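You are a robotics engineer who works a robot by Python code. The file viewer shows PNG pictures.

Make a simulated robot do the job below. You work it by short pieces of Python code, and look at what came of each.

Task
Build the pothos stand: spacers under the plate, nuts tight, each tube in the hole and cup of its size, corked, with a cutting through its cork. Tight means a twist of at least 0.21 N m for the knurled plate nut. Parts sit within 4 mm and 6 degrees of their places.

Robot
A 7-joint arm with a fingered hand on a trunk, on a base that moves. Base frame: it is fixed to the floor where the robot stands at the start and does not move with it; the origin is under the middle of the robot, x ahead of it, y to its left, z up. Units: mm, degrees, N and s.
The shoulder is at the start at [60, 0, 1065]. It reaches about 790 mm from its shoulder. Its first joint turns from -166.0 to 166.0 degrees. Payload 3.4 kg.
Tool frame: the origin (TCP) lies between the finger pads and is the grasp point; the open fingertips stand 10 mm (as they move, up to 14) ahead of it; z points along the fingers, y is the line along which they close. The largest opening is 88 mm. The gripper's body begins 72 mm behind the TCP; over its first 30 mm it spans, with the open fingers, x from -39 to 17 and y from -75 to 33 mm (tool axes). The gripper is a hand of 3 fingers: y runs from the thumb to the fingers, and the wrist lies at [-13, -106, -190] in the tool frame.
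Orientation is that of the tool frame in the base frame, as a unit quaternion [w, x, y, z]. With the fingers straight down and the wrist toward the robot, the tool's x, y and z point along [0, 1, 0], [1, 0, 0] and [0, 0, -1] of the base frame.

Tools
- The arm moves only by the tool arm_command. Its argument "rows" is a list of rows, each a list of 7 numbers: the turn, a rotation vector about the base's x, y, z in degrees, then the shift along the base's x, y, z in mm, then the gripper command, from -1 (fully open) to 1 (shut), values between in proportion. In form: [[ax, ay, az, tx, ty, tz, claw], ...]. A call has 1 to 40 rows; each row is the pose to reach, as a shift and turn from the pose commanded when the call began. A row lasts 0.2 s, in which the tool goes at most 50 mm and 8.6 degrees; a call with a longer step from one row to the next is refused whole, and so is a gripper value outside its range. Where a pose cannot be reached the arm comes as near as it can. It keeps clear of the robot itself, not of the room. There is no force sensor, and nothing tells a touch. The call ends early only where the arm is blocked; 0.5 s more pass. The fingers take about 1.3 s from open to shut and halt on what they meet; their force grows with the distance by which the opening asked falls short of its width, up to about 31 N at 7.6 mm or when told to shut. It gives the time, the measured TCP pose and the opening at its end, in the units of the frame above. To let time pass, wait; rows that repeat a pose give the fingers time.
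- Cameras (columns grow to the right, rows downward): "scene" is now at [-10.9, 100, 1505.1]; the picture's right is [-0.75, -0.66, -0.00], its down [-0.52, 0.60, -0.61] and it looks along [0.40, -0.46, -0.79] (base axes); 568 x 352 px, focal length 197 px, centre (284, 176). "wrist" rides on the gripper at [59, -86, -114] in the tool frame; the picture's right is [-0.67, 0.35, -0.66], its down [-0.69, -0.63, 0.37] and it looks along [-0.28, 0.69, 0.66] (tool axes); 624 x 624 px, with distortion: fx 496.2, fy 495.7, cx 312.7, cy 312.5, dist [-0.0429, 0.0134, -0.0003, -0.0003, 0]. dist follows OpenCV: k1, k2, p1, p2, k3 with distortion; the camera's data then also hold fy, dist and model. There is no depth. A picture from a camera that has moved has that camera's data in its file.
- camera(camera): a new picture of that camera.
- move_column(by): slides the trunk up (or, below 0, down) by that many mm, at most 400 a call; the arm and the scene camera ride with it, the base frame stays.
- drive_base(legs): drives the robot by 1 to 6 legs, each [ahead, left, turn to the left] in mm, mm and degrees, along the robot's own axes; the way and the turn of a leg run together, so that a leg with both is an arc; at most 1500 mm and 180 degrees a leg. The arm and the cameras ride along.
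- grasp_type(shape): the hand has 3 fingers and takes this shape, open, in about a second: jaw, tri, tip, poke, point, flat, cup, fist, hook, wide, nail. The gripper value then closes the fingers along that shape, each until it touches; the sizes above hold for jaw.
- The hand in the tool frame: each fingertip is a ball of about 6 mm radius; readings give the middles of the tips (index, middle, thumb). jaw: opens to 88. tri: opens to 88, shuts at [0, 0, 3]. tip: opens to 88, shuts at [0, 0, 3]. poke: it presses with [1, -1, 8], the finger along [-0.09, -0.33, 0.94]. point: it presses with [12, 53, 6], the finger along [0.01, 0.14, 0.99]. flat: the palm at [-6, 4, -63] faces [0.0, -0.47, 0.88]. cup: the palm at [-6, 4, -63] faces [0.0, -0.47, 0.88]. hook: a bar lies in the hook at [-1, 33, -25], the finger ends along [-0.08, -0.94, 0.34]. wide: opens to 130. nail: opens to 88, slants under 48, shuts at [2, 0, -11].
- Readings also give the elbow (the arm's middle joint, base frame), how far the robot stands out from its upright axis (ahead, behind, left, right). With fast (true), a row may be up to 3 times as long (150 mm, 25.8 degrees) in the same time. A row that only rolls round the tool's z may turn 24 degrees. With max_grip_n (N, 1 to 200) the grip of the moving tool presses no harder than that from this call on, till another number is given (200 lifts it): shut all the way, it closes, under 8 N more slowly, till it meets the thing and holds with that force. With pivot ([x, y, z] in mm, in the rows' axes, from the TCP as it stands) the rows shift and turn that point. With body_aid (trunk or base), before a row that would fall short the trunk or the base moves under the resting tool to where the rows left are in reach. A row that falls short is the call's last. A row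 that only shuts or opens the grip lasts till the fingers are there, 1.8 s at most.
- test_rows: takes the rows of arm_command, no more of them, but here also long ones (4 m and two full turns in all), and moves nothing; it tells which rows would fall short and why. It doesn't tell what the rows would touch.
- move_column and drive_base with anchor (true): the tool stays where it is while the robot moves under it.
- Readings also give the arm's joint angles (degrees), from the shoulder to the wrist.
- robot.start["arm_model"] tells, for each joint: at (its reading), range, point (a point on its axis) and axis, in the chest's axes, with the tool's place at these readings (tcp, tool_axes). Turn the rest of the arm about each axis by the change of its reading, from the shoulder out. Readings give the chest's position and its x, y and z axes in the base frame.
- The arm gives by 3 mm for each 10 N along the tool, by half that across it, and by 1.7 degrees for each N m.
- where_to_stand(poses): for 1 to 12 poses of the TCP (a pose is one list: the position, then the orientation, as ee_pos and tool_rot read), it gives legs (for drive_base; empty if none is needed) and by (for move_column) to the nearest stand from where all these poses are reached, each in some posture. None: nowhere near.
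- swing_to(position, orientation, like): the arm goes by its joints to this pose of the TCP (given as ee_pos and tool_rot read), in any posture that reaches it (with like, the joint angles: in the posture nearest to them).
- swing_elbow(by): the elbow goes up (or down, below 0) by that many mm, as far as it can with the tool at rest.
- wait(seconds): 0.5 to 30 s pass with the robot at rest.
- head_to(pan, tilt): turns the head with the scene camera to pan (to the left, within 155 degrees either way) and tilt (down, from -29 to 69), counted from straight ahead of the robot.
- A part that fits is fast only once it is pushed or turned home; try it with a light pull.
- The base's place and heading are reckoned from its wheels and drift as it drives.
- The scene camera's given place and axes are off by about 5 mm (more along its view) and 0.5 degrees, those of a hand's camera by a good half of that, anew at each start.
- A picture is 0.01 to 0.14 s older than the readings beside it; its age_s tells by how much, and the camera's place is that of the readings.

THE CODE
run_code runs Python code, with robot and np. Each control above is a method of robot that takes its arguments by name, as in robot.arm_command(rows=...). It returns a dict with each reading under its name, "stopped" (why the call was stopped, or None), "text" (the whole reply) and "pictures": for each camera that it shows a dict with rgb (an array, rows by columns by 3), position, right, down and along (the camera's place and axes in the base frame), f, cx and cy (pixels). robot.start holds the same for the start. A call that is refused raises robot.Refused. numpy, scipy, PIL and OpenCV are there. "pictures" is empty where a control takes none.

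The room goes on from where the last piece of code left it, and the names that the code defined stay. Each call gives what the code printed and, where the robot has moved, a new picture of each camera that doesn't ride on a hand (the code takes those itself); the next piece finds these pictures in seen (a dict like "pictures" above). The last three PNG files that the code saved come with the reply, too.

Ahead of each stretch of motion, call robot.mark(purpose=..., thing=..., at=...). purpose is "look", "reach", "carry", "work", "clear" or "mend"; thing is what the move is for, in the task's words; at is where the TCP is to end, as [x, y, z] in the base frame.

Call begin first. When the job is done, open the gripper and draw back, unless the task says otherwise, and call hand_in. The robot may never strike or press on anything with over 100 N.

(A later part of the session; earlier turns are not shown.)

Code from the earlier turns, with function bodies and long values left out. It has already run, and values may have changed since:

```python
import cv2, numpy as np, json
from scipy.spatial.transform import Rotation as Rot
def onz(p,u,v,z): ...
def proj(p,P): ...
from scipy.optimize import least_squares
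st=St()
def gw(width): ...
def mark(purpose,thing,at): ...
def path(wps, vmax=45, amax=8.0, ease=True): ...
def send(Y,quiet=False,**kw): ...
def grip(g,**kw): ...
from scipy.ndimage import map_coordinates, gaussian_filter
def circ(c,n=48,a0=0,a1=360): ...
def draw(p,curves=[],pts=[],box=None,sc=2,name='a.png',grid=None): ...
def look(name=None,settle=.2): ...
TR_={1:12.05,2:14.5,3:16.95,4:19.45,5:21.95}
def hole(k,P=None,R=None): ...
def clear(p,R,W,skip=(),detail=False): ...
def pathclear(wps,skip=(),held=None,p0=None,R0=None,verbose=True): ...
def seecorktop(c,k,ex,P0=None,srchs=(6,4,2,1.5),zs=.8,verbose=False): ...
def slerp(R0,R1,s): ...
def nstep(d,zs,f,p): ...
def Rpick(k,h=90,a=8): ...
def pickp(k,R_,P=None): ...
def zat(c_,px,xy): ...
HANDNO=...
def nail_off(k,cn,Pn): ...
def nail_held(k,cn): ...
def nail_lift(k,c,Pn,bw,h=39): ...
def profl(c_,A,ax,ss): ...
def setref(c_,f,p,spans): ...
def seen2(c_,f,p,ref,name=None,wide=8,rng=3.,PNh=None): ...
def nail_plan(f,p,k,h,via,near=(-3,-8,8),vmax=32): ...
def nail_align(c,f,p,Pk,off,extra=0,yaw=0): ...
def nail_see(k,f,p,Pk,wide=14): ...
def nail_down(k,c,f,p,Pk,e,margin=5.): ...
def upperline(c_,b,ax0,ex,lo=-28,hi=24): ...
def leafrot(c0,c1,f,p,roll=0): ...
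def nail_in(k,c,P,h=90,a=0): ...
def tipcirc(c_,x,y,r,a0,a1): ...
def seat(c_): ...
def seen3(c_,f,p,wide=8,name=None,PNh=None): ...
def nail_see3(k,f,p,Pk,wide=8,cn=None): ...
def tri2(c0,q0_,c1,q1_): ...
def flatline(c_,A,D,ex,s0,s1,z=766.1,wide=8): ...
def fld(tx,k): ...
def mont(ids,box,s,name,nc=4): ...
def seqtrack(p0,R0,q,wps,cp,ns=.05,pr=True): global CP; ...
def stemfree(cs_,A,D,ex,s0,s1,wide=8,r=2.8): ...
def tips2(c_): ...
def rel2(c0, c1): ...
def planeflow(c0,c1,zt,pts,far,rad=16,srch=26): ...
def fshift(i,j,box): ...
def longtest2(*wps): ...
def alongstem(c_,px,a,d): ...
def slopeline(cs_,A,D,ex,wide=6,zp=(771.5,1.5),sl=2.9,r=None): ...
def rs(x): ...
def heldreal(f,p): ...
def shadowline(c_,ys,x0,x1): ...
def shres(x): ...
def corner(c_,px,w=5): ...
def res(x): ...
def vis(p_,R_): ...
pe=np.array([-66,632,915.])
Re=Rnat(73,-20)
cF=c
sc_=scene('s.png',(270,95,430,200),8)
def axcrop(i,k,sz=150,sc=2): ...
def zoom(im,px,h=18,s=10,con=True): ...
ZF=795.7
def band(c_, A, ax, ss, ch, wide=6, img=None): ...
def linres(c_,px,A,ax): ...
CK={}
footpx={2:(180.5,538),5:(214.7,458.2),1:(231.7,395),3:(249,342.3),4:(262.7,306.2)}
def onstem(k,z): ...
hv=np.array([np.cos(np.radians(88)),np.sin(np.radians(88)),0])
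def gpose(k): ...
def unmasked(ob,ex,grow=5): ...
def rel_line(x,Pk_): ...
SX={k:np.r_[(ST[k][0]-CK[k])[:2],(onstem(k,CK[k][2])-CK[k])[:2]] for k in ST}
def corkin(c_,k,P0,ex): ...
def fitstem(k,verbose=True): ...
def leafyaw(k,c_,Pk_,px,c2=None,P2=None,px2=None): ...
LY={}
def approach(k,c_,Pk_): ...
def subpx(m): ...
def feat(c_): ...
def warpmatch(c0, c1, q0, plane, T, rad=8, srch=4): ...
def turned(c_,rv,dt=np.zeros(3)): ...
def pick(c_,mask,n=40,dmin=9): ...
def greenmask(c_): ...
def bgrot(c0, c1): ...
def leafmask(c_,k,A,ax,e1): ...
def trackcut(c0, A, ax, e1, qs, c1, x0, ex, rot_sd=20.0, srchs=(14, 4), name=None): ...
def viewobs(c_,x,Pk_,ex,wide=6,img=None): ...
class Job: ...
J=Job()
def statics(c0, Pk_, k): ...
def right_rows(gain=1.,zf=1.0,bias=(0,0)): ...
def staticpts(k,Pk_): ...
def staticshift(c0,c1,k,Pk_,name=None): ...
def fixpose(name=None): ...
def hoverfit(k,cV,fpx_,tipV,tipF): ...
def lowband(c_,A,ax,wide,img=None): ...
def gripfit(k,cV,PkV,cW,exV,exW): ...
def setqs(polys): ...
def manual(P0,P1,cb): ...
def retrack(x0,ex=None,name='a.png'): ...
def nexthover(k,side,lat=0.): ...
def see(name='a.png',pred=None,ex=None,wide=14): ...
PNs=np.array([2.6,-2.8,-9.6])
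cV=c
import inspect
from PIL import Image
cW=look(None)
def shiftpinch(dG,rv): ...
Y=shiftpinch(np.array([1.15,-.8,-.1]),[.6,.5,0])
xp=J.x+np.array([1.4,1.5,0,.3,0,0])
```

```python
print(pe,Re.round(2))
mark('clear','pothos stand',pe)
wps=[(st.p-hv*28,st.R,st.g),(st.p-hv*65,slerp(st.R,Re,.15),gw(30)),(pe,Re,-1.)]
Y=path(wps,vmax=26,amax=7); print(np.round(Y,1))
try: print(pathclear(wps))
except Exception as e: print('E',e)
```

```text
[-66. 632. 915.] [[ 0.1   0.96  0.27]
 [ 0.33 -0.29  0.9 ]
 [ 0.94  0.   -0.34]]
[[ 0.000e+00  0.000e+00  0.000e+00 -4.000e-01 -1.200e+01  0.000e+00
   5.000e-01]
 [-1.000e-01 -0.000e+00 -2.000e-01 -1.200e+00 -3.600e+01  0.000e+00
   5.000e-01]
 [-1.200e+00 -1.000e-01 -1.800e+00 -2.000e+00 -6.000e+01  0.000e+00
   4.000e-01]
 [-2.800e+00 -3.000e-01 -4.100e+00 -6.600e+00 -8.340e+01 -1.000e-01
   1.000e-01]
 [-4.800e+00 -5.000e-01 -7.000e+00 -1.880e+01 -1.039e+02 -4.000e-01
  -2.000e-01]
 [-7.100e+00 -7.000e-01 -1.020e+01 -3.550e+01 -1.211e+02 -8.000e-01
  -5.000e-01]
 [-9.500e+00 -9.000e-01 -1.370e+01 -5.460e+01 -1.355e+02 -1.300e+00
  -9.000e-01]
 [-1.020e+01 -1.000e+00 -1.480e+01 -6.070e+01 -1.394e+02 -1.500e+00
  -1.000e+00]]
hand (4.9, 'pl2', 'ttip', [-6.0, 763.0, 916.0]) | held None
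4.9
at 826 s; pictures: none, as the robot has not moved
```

```python
send(Y); cZ=look(None)
Image.fromarray(cZ['rgb']).resize((1248,1248),Image.LANCZOS).save('cZ.png')
Image.fromarray(cZ['rgb'][270:600,130:330]).resize((1000,1650),Image.LANCZOS).save('feet.png')
```

```text
t 828.5 p [-65.8 632.1 913.3] dp [ 0.2  0.1 -1.7] dR [-0.36 -0.11 -0.48] w 81.9 q [-46.  36. -25. 136.  86. -59.  68.] stop None
at 829 s; pictures: scene, cZ.png, feet.png
```

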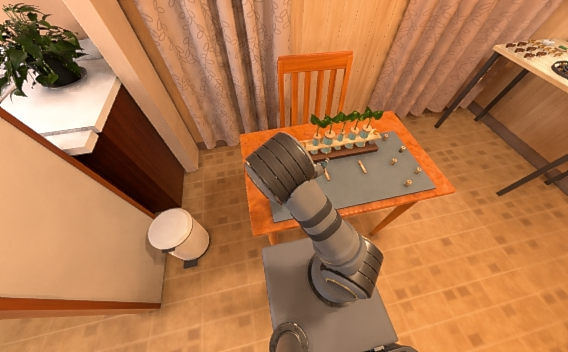

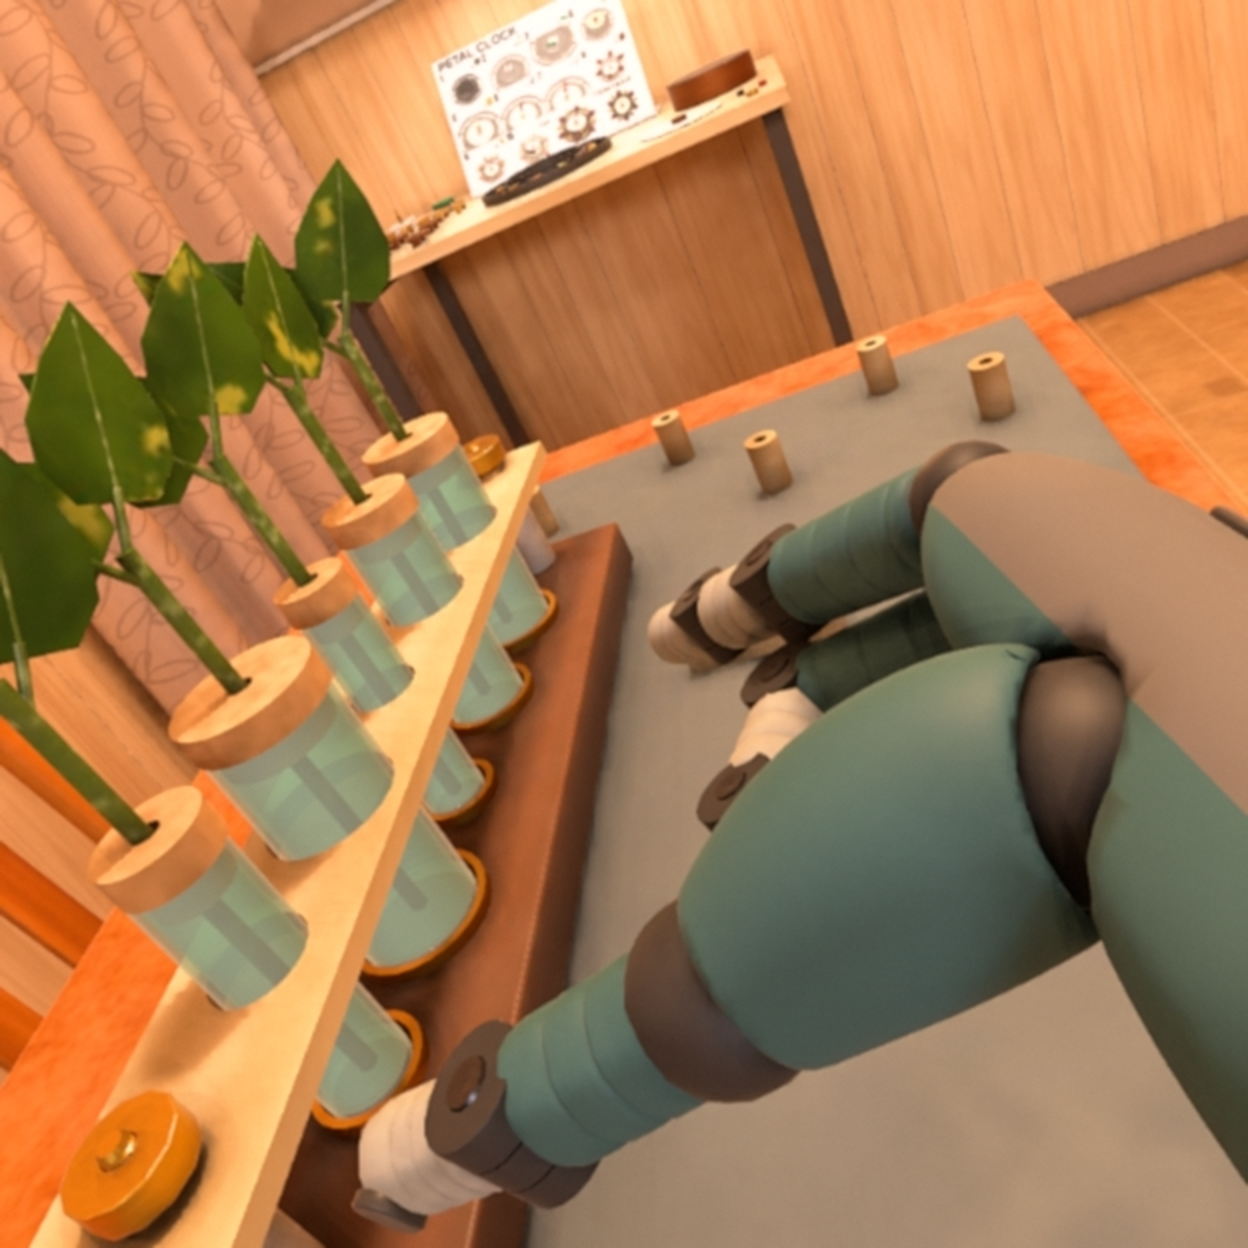

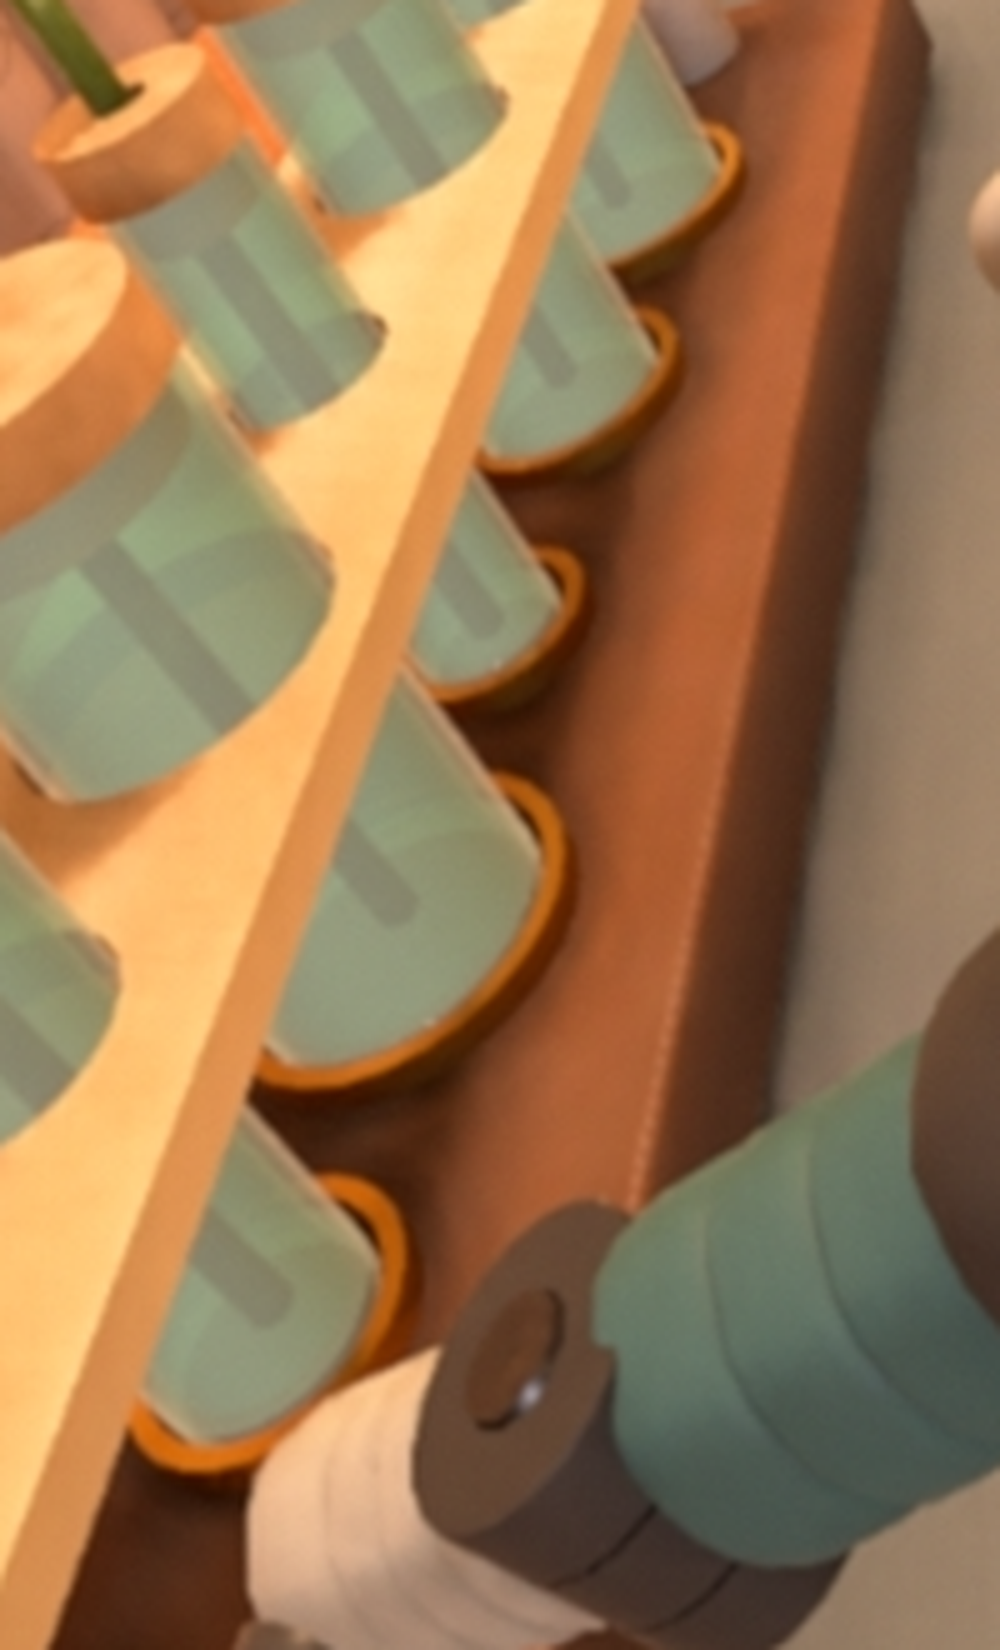

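```python
fz={2:(183.6,530.6),5:(209.2,451.2),1:(227,394.6),3:(242,344.6),4:(253,309)}
CKZ={}; pts=[]
for k in (2,5,1,3,4):
    P_,R_=seecorktop(cZ,k,[],CK[k],zs=.5); CKZ[k]=P_
    f_=onz(cZ,fz[k],P_[2]+ZF-896.2); f0=onz(cF,footpx[k],CK[k][2]+ZF-896.2)
    f_=np.ravel(f_); f0=np.ravel(f0)
    print(k,'cork',P_.round(1),'was',CK[k].round(1),'tilt',np.degrees(R_[:2,2]).round(1),'foot now',(f_-P_)[:2].round(1),round(float(np.linalg.norm((f_-P_)[:2])),1),'before',(f0-CK[k])[:2].round(1))
    pts.append(circ([P_[0],P_[1],P_[2]+ZF-896.2,4.0],16))
draw(cZ,pts,[np.array(list(fz.values()))],box=(140,280,310,580),sc=5,name='a.png')
sc_=robot.camera(camera='scene')['pictures']['scene']
Image.fromarray(sc_['rgb'][95:235,260:460]).resize((1400,980),Image.LANCZOS).save('s.png')
```

```text
Traceback (most recent call last):
  File "code461", line 6, in <module>
    f_=onz(cZ,fz[k],P_[2]+ZF-896.2); f0=onz(cF,footpx[k],CK[k][2]+ZF-896.2)
TypeError: onz() missing 1 required positional argument: 'z'
at 829 s; pictures: none, as the robot has not moved
```

```python
CKZ={}; pts=[]
for k in (2,5,1,3,4):
    P_,R_=seecorktop(cZ,k,[],CK[k],zs=.5); CKZ[k]=P_
    f_=onz(cZ,*fz[k],P_[2]+ZF-896.2); f0=onz(cF,*footpx[k],CK[k][2]+ZF-896.2)
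    f_=np.ravel(f_); f0=np.ravel(f0)
    print(k,'cork',P_.round(1),'was',CK[k].round(1),'tilt',np.degrees(R_[:2,2]).round(1),'foot now',(f_-P_)[:2].round(1),round(float(np.linalg.norm((f_-P_)[:2])),1),'before',(f0-CK[k])[:2].round(1))
    pts.append(circ([P_[0],P_[1],P_[2]+ZF-896.2,4.0],16))
draw(cZ,pts,[np.array(list(fz.values()))],box=(140,280,310,580),sc=5,name='a.png')
sc_=robot.camera(camera='scene')['pictures']['scene']
Image.fromarray(sc_['rgb'][95:235,260:460]).resize((1400,980),Image.LANCZOS).save('s.png')
```

```text
2 cork [ -9.5 766.3 896.9] was [ -9.8 766.1 896.2] tilt [-0.3 -0.3] foot now [-0.3 -1.7] 1.8 before [-4.   1.1]
5 cork [ 47.8 765.6 897.2] was [ 47.6 764.7 896.5] tilt [-0.2 -0.2] foot now [ 1.  -1.6] 1.9 before [-5.8 -5. ]
1 cork [108.5 768.2 896.3] was [107.6 766.7 895.8] tilt [-0.4 -0.1] foot now [-3.5 -3. ] 4.6 before [-4.4 -4.2]
3 cork [165.7 765.8 896.8] was [163.7 765.  896.2] tilt [-0.4 -0.3] foot now [1.4 0.1] 1.4 before [ 3.8 -3.9]
4 cork [223.8 765.  896.8] was [220.8 763.7 896.3] tilt [-0.5 -0.4] foot now [-0.8  1.5] 1.7 before [ 1.2 -5.8]
at 829 s; pictures: a.png, s.png
```

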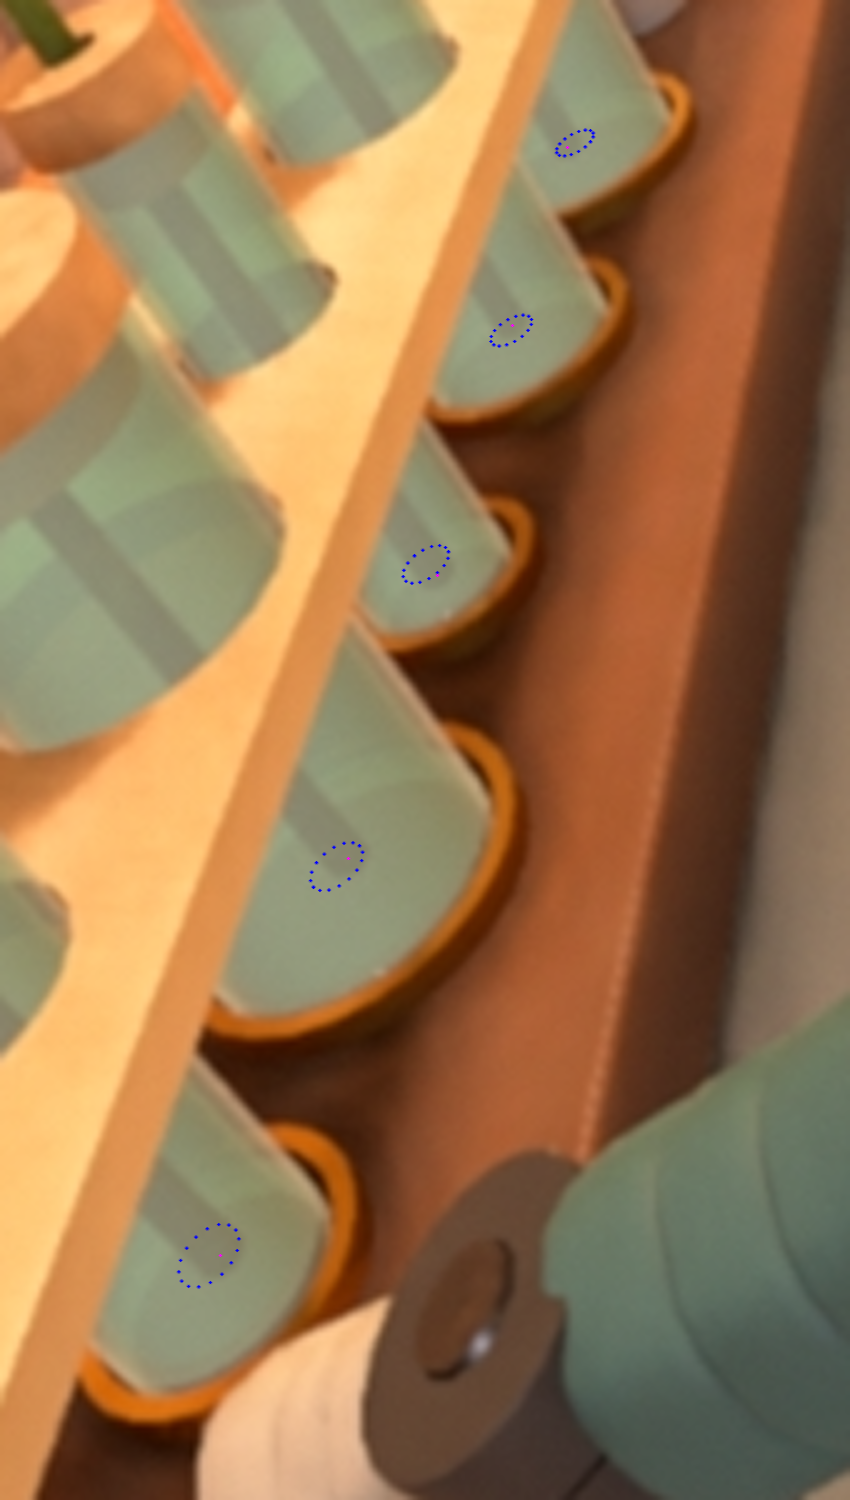

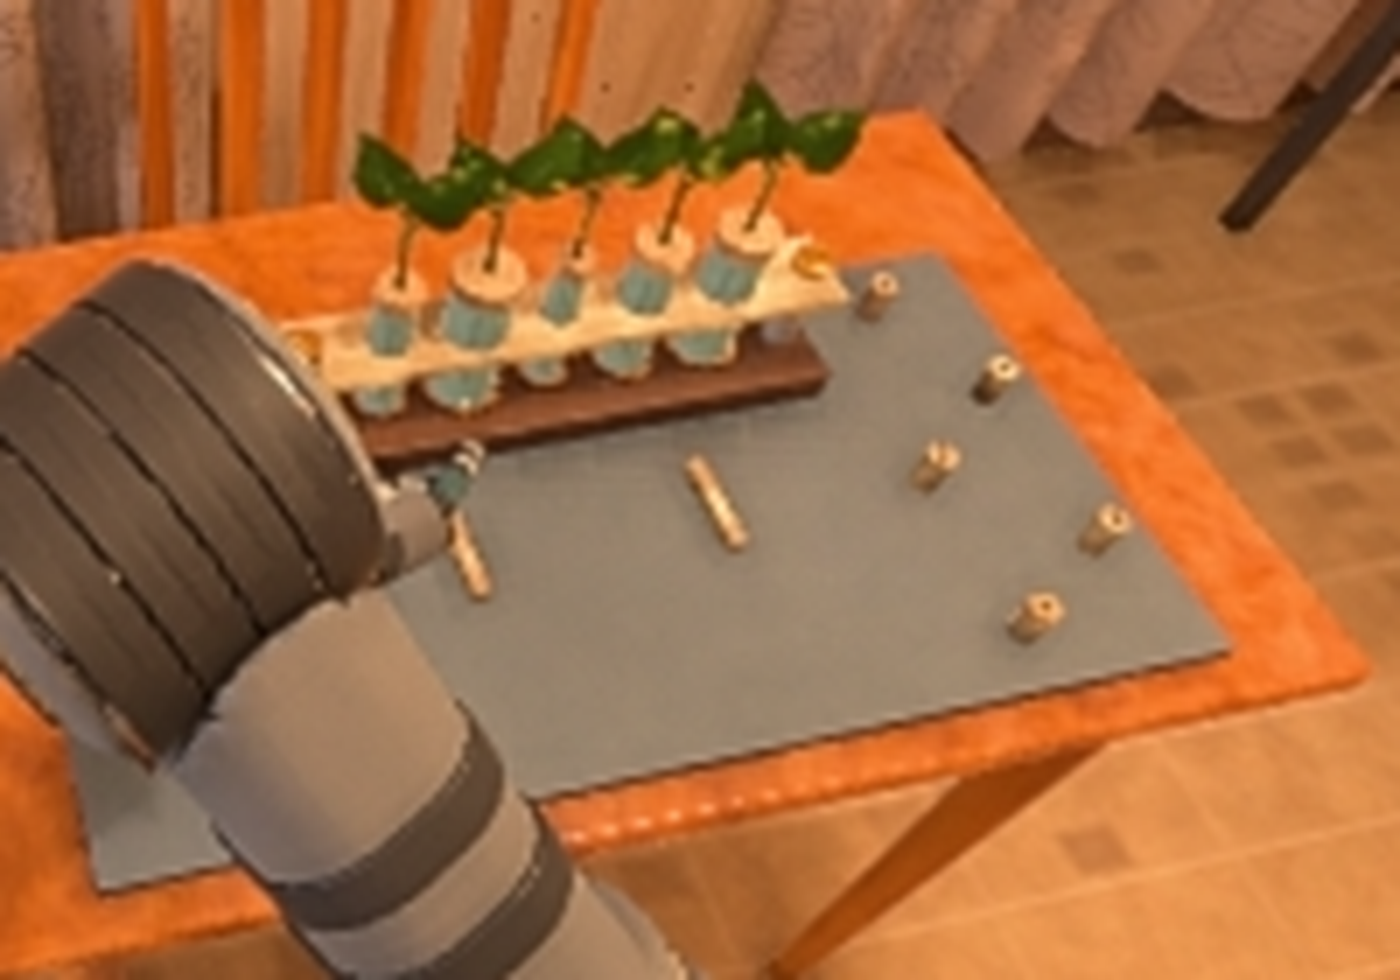

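```python
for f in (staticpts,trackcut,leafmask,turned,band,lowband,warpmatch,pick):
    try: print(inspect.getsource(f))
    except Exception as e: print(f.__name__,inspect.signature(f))
print({k:np.round(v,2) for k,v in SX.items()}); print({k:np.round(v,2) for k,v in LY.items()})
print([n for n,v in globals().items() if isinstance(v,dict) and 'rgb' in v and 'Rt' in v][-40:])
cZb=bgrot(cF,cZ); dt=staticshift(cF,cZb,1,CK[1]); cZb=turned(cZb,[0,0,0],dt)
def enh(c_,box,sc=10):
    a=c_['rgb'][box[1]:box[3],box[0]:box[2]].astype(float)[...,1]; a=np.clip((a-125)/(185-125),0,1)*255
    return Image.fromarray(a.astype(np.uint8)).resize(((box[2]-box[0])*sc,(box[3]-box[1])*sc),Image.BICUBIC)
im=Image.new('L',(1400,1400)); im.paste(enh(cF,(200,285,270,425)),(0,0)); im.paste(enh(cZ,(200,285,270,425)),(700,0)); im.save('a.png')
```

```text
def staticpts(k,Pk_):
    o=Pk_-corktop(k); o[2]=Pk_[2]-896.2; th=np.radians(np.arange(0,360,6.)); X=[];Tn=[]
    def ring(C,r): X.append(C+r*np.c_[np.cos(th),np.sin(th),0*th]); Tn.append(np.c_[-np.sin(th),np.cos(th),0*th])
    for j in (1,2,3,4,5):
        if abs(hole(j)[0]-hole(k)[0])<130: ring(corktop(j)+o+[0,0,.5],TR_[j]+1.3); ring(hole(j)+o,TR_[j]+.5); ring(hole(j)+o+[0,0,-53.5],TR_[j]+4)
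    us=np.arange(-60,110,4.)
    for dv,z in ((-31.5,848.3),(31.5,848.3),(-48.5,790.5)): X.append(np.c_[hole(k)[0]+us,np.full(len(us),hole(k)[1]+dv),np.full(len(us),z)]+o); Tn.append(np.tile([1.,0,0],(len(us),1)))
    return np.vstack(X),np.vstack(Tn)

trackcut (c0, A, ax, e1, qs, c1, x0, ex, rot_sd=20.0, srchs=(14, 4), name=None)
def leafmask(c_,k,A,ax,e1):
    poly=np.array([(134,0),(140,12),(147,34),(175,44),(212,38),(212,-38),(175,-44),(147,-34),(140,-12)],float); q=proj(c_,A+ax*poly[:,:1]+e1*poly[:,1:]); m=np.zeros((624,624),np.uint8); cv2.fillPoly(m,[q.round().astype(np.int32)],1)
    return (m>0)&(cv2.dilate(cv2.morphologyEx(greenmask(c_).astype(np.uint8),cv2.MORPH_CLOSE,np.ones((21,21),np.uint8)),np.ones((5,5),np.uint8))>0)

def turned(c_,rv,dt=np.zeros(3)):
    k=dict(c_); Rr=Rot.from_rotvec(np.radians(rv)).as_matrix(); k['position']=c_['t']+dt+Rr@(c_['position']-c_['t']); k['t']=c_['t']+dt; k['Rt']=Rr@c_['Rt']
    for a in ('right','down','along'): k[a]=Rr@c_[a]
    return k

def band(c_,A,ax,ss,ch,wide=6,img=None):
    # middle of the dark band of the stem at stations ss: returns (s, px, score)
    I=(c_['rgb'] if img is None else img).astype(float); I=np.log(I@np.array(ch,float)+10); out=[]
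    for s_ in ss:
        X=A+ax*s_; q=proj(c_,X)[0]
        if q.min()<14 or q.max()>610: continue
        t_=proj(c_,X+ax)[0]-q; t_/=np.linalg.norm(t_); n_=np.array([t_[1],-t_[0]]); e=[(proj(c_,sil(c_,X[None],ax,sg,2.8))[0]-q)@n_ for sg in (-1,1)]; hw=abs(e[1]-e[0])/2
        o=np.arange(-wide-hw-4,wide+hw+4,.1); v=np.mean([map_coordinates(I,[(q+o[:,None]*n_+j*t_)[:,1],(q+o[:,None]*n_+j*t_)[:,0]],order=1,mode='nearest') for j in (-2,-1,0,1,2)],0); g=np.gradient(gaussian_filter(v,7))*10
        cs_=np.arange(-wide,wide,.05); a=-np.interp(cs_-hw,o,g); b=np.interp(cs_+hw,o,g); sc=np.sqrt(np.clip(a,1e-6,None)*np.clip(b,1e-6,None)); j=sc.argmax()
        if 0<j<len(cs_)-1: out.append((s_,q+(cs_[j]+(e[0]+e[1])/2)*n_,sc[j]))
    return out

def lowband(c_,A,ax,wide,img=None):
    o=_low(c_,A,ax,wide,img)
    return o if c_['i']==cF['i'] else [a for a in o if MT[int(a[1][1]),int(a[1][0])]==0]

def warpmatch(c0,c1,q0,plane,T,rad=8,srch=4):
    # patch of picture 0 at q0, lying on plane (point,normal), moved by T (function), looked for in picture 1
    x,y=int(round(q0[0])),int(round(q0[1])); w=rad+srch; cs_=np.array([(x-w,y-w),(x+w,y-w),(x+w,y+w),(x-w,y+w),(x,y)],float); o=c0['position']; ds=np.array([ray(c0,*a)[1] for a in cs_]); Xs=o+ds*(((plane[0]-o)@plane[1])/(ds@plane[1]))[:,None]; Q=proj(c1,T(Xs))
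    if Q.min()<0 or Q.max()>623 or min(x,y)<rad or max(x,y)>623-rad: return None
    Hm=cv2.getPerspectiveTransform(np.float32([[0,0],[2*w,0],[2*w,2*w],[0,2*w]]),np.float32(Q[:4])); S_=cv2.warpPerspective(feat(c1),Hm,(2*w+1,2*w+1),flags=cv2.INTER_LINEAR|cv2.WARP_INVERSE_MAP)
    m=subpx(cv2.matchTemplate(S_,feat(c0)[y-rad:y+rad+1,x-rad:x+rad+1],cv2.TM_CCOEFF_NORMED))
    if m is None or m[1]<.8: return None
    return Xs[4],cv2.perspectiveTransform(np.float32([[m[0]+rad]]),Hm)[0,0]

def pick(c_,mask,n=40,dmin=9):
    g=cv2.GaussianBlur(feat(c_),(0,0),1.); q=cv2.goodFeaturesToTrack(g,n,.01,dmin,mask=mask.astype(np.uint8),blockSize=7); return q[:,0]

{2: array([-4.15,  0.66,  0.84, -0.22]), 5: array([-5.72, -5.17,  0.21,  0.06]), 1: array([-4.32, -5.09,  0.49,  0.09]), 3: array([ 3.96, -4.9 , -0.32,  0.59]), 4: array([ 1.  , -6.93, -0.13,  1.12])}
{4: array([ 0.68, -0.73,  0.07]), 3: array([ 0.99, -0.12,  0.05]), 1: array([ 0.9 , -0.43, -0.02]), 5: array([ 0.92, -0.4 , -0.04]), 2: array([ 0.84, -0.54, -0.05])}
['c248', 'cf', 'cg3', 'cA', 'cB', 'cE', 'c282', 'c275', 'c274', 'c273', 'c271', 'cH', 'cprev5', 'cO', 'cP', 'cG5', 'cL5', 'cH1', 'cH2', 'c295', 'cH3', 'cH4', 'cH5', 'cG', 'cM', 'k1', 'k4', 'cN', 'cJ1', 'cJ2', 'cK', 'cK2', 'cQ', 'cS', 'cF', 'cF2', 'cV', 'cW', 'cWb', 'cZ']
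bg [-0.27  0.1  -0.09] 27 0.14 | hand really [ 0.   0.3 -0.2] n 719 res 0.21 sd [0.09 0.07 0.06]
at 829 s; pictures: a.png
```

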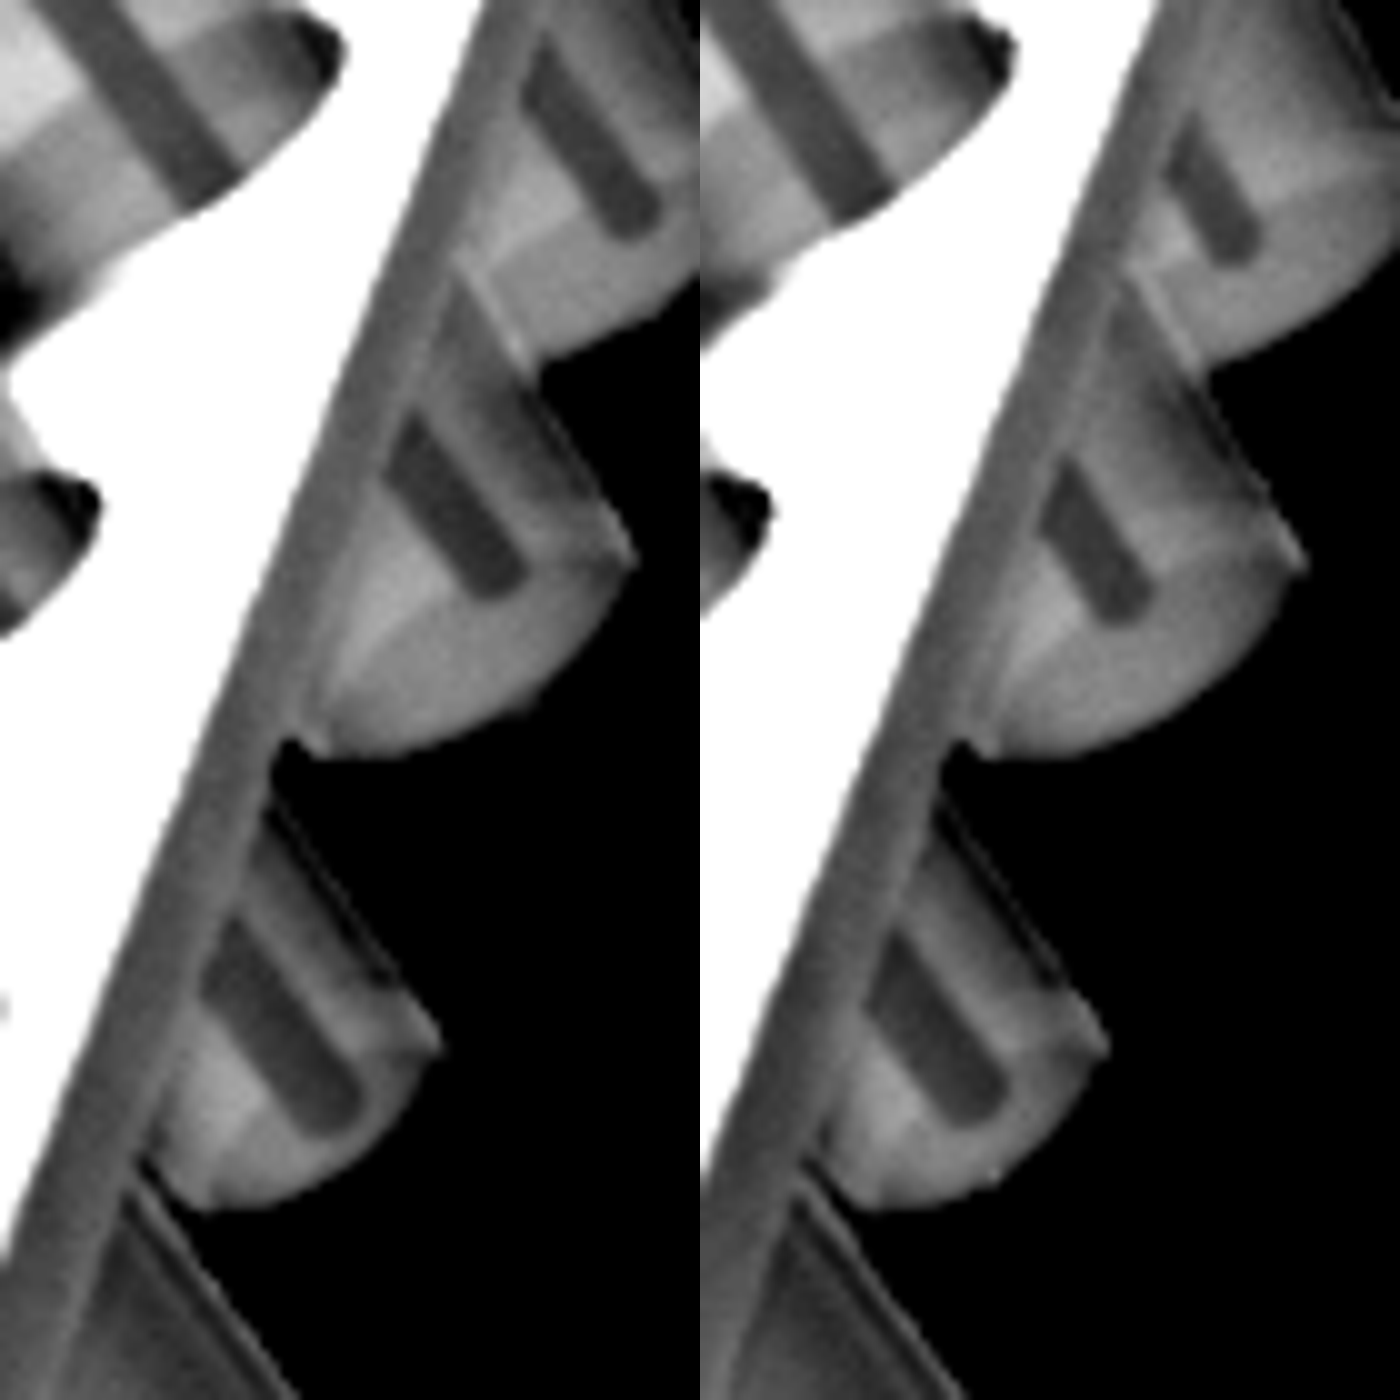

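```python
def footfit(c_,k,q0,Pk_):
    # rendered end of a stem against the picture: foot place on the floor plane
    I=c_['rgb'][...,1].astype(float); z=Pk_[2]+ZF-896.2; F0=np.ravel(onz(c_,*q0,z)); sc=496/((F0-c_['position'])@c_['along']); rad=int(5.2*sc)+1
    ys,xs=np.mgrid[int(q0[1])-rad:int(q0[1])+rad+1,int(q0[0])-rad:int(q0[0])+rad+1]; m=np.hypot(xs-q0[0],ys-q0[1])<=rad; P=np.c_[xs[m],ys[m]].astype(float); V=I[ys[m],xs[m]]
    from scipy.spatial import ConvexHull
    from scipy.special import erf
    def res(x):
        F=np.r_[x[:2],z]; ax=(Pk_-F)/np.linalg.norm(Pk_-F); th=np.linspace(0,2*np.pi,40,endpoint=False); rg=x[2]*np.c_[np.cos(th),np.sin(th),0*th]
        Hh=ConvexHull(proj(c_,np.vstack([F+rg,F+ax*30+rg]))); d=(P@Hh.equations[:,:2].T+Hh.equations[:,2]).max(1); a=.5-.5*erf(d/1.3)
        dq=P-q0; B=np.c_[a,(1-a),(1-a)[:,None]*dq,(1-a)[:,None]*dq**2,(1-a)*dq[:,0]*dq[:,1]]; w=np.linalg.lstsq(B,V,rcond=None)[0]; return np.r_[B@w-V,(x[2]-2.8)/.02]
    so=least_squares(res,np.r_[F0[:2],2.8],diff_step=None,x_scale=1.,loss='soft_l1',f_scale=2.); return np.r_[so.x[:2],z],so.x[2],np.sqrt((so.fun**2).mean())
FZ={}
for k in (2,5,1,3,4):
    a,ra,ea=footfit(cF,k,footpx[k],CK[k]); b,rb,eb=footfit(cZb,k,fz[k],CK[k]); FZ[k]=b
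    print(k,'before',(a-CK[k])[:2].round(1),'multi-view',SX[k][:2].round(1),'now',(b-CK[k])[:2].round(1),'now (multi-view + shift)',(SX[k][:2]+(b-a)[:2]).round(1),'r',round(ra,2),round(rb,2),round(ea,1),round(eb,1),'cork-hole',(CK[k]-hole(k))[:2].round(1))
print(cZ['position'].round(0),cV['position'].round(0),cW['position'].round(0))
```

```text
2 before [-4.6  0.2] multi-view [-4.1  0.7] now [-0.2 -2.6] now (multi-view + shift) [ 0.2 -2.1] r 2.97 2.94 1.4 1.4 cork-hole [-1.8  1.4]
5 before [-6.6 -5.7] multi-view [-5.7 -5.2] now [ 0.3 -1.8] now (multi-view + shift) [ 1.3 -1.3] r 2.93 2.94 1.1 1.2 cork-hole [-2.3  0.7]
1 before [-5.3 -5.7] multi-view [-4.3 -5.1] now [-3.5 -3.2] now (multi-view + shift) [-2.6 -2.5] r 2.96 2.97 2.6 1.6 cork-hole [-0.2  3.4]
3 before [ 3.1 -4.8] multi-view [ 4.  -4.9] now [ 1.5 -0.9] now (multi-view + shift) [ 2.4 -1. ] r 2.85 2.87 1.3 1.3 cork-hole [-2.   2.4]
4 before [-0.  -6.7] multi-view [ 1.  -6.9] now [-0.7  0.5] now (multi-view + shift) [0.4 0.3] r 2.85 2.84 1.3 1.3 cork-hole [-2.8  1.8]
[-167.  576. 1007.] [-89. 639. 995.] [-88. 677. 993.]
at 829 s; pictures: none, as the robot has not moved
```

```python
def rect(c_,C,z,h=30,sc=8):
    g=np.arange(-h,h,1/sc); U,V=np.meshgrid(C[0]+g,C[1]-g); q=proj(c_,np.c_[U.ravel(),V.ravel(),np.full(U.size,z)]).reshape(*U.shape,2).astype(np.float32)
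    return cv2.remap(c_['rgb'],q[...,0],q[...,1],cv2.INTER_CUBIC),U,V
ims=[]
for k in (2,5,1,3,4):
    C=hole(k)+[-2.2,1.6,0]; zr=hole(k)[2]-53.5
    im,U,V=rect(cZb,C,zr); f=im.astype(float); org=(f[...,0]-f[...,2])   # orange rim
    cc=C[:2].copy(); r=TR_[k]+3
    for it in range(3):
        P=[]
        for th in np.radians(np.arange(0,360,4.)):
            rr=np.arange(r-3,r+3,.1); X=cc+rr[:,None]*[np.cos(th),np.sin(th)]; q=proj(cZb,np.c_[X,np.full(len(X),zr)]); s=[map_coordinates(cZb['rgb'][...,j].astype(float),[q[:,1],q[:,0]],order=3) for j in (0,1,2)]
            v=np.where(s[2]<60,s[0]-s[2],0); j=v.argmax()
            if 3<j<len(v)-4 and v[j]>105 and v[j]-max(v[0],v[-1])>25 and s[1][j]>.42*s[0][j]: P.append(X[j])
        P=np.array(P)
        so=least_squares(lambda x:np.r_[np.linalg.norm(P-x[:2],axis=1)-x[2]],np.r_[cc,r],loss='soft_l1',f_scale=.3); cc=so.x[:2]; r=so.x[2]
    F=np.ravel(onz(cZb,*proj(cZb,FZ[k])[0],ZF))
    print(k,'rim centre - hole',(cc-hole(k)[:2]).round(1),'r-TR',round(r-TR_[k],2),len(P),'foot - rim centre',(F[:2]-cc).round(1))
    im=im.copy(); px=lambda X:(int((X[0]-C[0]+30)*8),int((C[1]-X[1]+30)*8))
    for p_ in P: cv2.circle(im,px(p_),1,(0,0,255),-1)
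    cv2.circle(im,px(cc),int(r*8),(255,255,255),1); cv2.circle(im,px(cc),32,(255,0,0),1); cv2.circle(im,px(F),3,(255,0,255),-1); ims.append(im)
Image.fromarray(np.vstack([np.hstack(ims[:3]),np.hstack(ims[3:]+[ims[0]*0])])).save('a.png'); print(TR_,hole(1))
```

```text
2 rim centre - hole [-2.8  0.4] r-TR 2.66 58 foot - rim centre [ 0.8 -1.5]
5 rim centre - hole [-2.6  0.5] r-TR 2.66 50 foot - rim centre [ 1.  -1.4]
1 rim centre - hole [-2.6  0.7] r-TR 2.58 49 foot - rim centre [-1.7 -0.8]
3 rim centre - hole [-2.7  0.8] r-TR 2.67 36 foot - rim centre [2.3 0.7]
4 rim centre - hole [-3.4  6.5] r-TR 7.78 19 foot - rim centre [ 0.1 -4. ]
{1: 12.05, 2: 14.5, 3: 16.95, 4: 19.45, 5: 21.95} [107.8 763.3 848.3]
at 829 s; pictures: a.png
```

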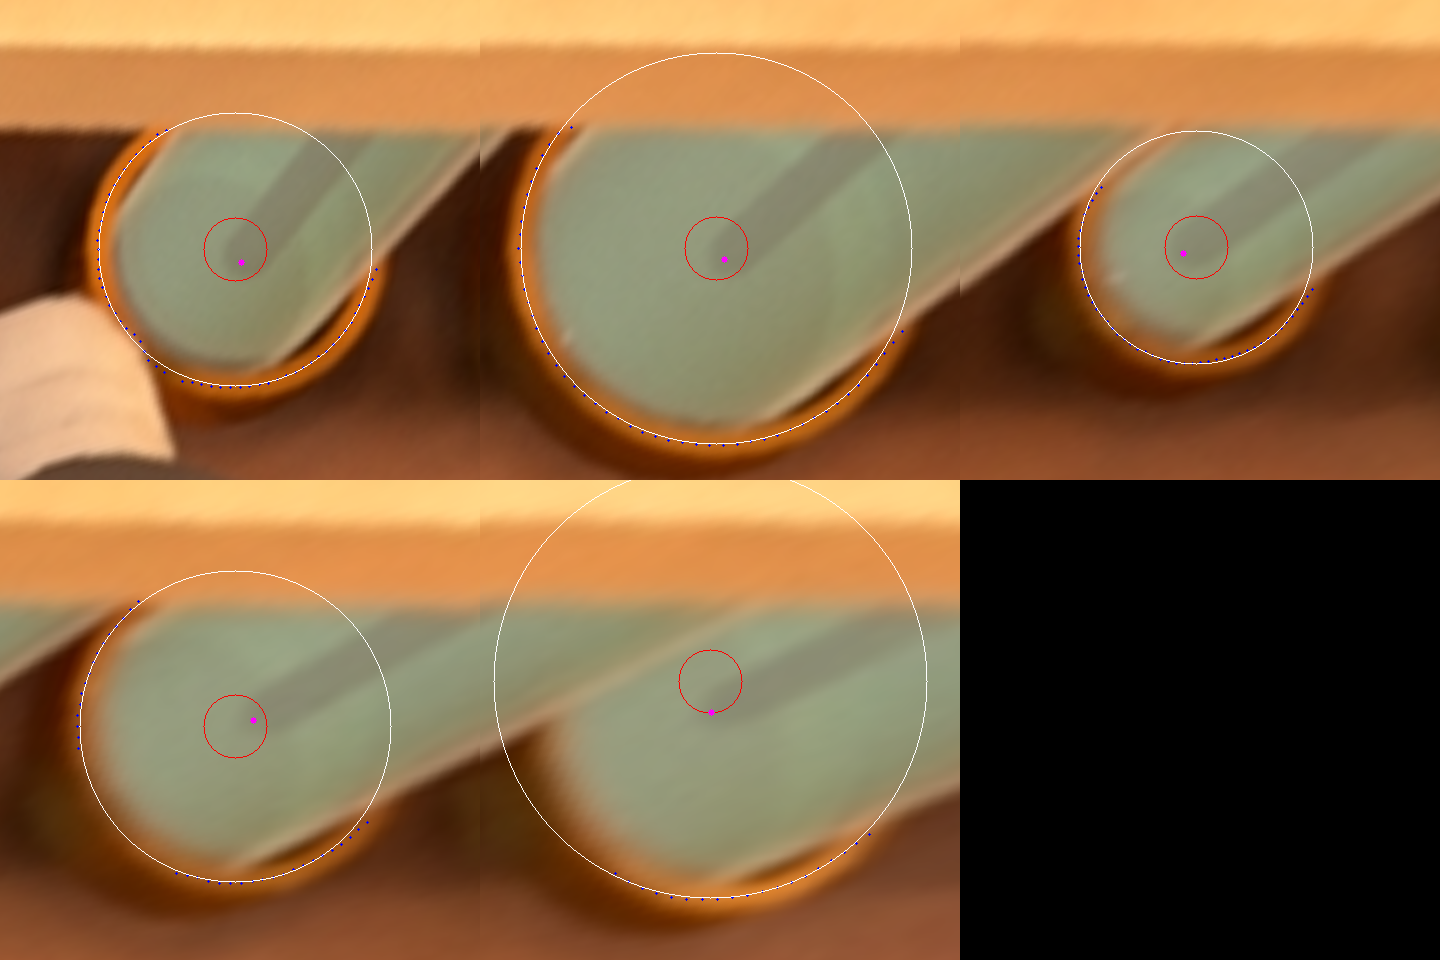

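```python
r=robot.wait(seconds=6); print(r['text'][:400])
cZ2=look(None)
g=lambda c_:cv2.cvtColor(c_['rgb'],cv2.COLOR_RGB2GRAY)
m=np.zeros((624,624),np.uint8); m[greenmask(cZ)]=1; m[:, 215:]=0; m[430:]=0; m=cv2.dilate(m,np.ones((5,5),np.uint8))
q=cv2.goodFeaturesToTrack(g(cZ),80,.02,8,mask=m); q2,ok,_=cv2.calcOpticalFlowPyrLK(g(cZ),g(cZ2),q,None,winSize=(15,15))
d=np.linalg.norm((q2-q)[:,0],axis=1); print('leaf motion px: median',np.median(d).round(2),'90%',np.percentile(d,90).round(2),'max',d.max().round(2))
for k in (2,5,1,3,4):
    a=footfit(cZ,k,fz[k],CK[k])[0]; b=footfit(cZ2,k,fz[k],CK[k])[0]; print(k,(b-a)[:2].round(2))
print(clear(st.p,st.R,88,(),True))
Image.fromarray(cZ2['rgb']).resize((1248,1248),Image.LANCZOS).save('cZ.png')
```

```text
clock: 834.5
ee_pos: [609.2, -182.1, 913.4]
tool_rot: [0.197, 0.771, -0.28, 0.537]
grip_width: 80.8
shape: nail
fingertips: [[0.5, 47.6, 1.6], [-8.2, -5.1, -38.5], [0.2, -50.4, 0.8]]
joint angles: [-46.3, 35.9, -24.7, 136.1, 86.5, -58.8, 67.6]
elbow: [443.3, 84.3, 1260.3]
trunk travel left (down, up): [-537.0, 53.0]
robot x, y, heading: [218.9, 54.4, -23.5]
stands out: [475.0, 271.0, 277.0, 277.0]
leaf motion px: median 0.51 90% 0.95 max 3.36
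2 [ 0.01 -0.24]
5 [ 0.03 -0.21]
1 [ 0.1 -0. ]
3 [ 0.11 -0.16]
4 [0.37 0.09]
(119.3, 'plate', 'ttip')
at 835 s; pictures: scene, cZ.png
```

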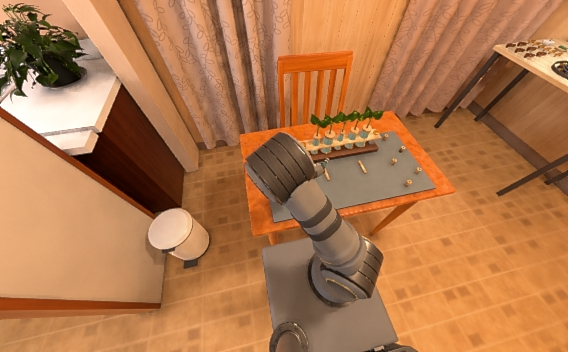

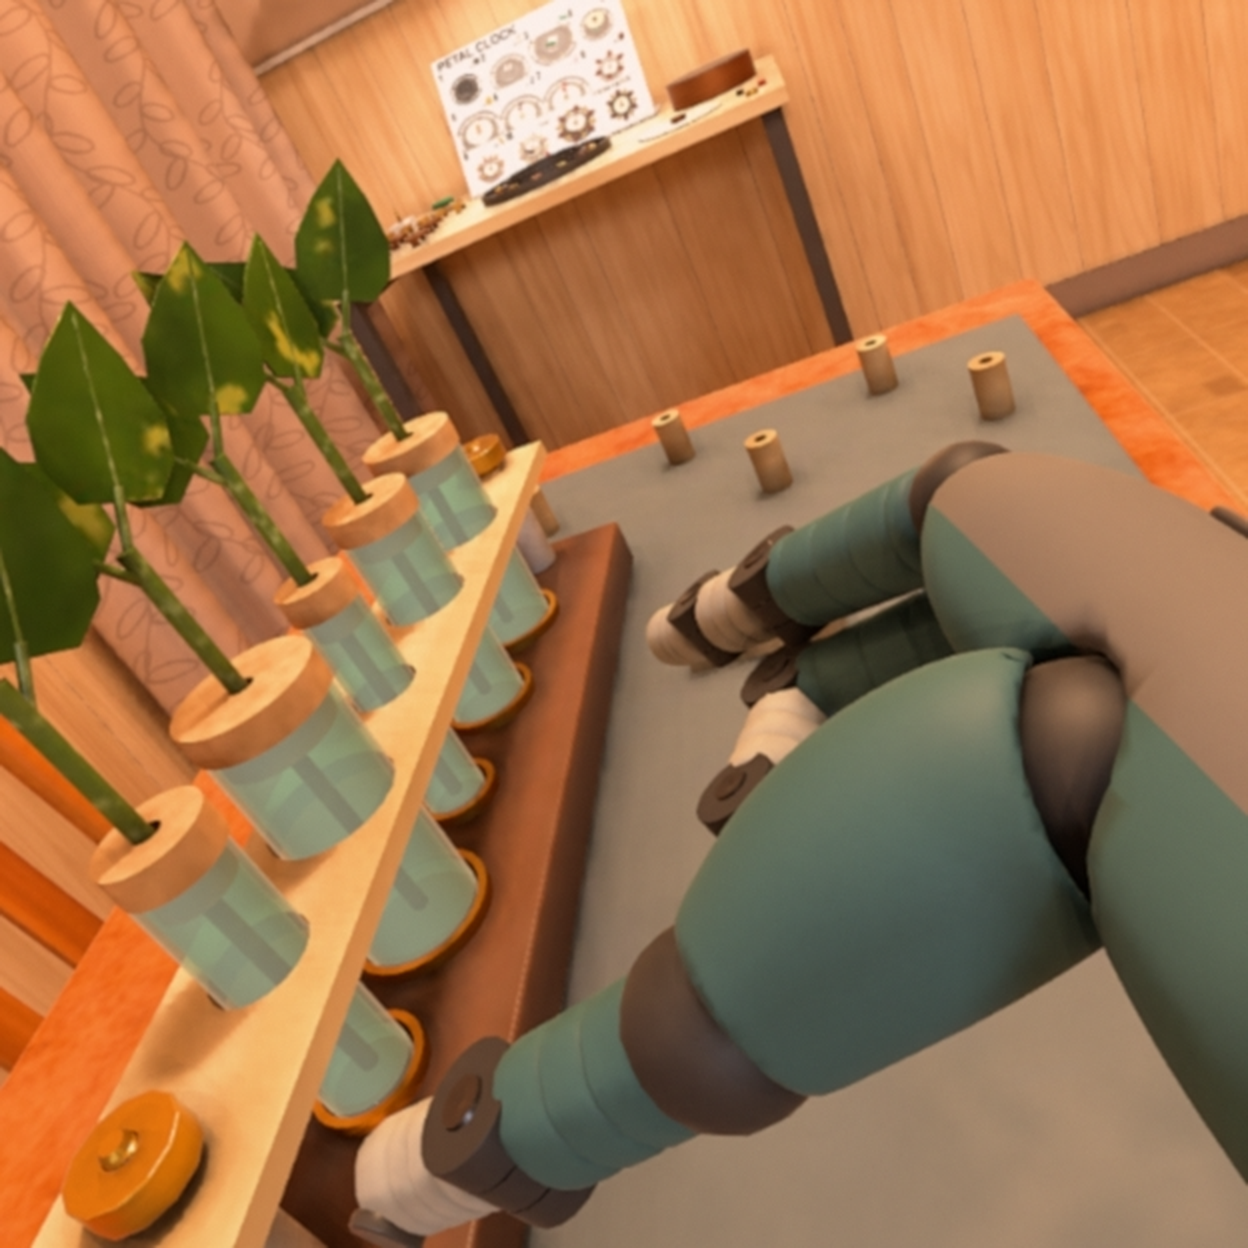

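Request:
hand_in()

```text
Handed in.
```

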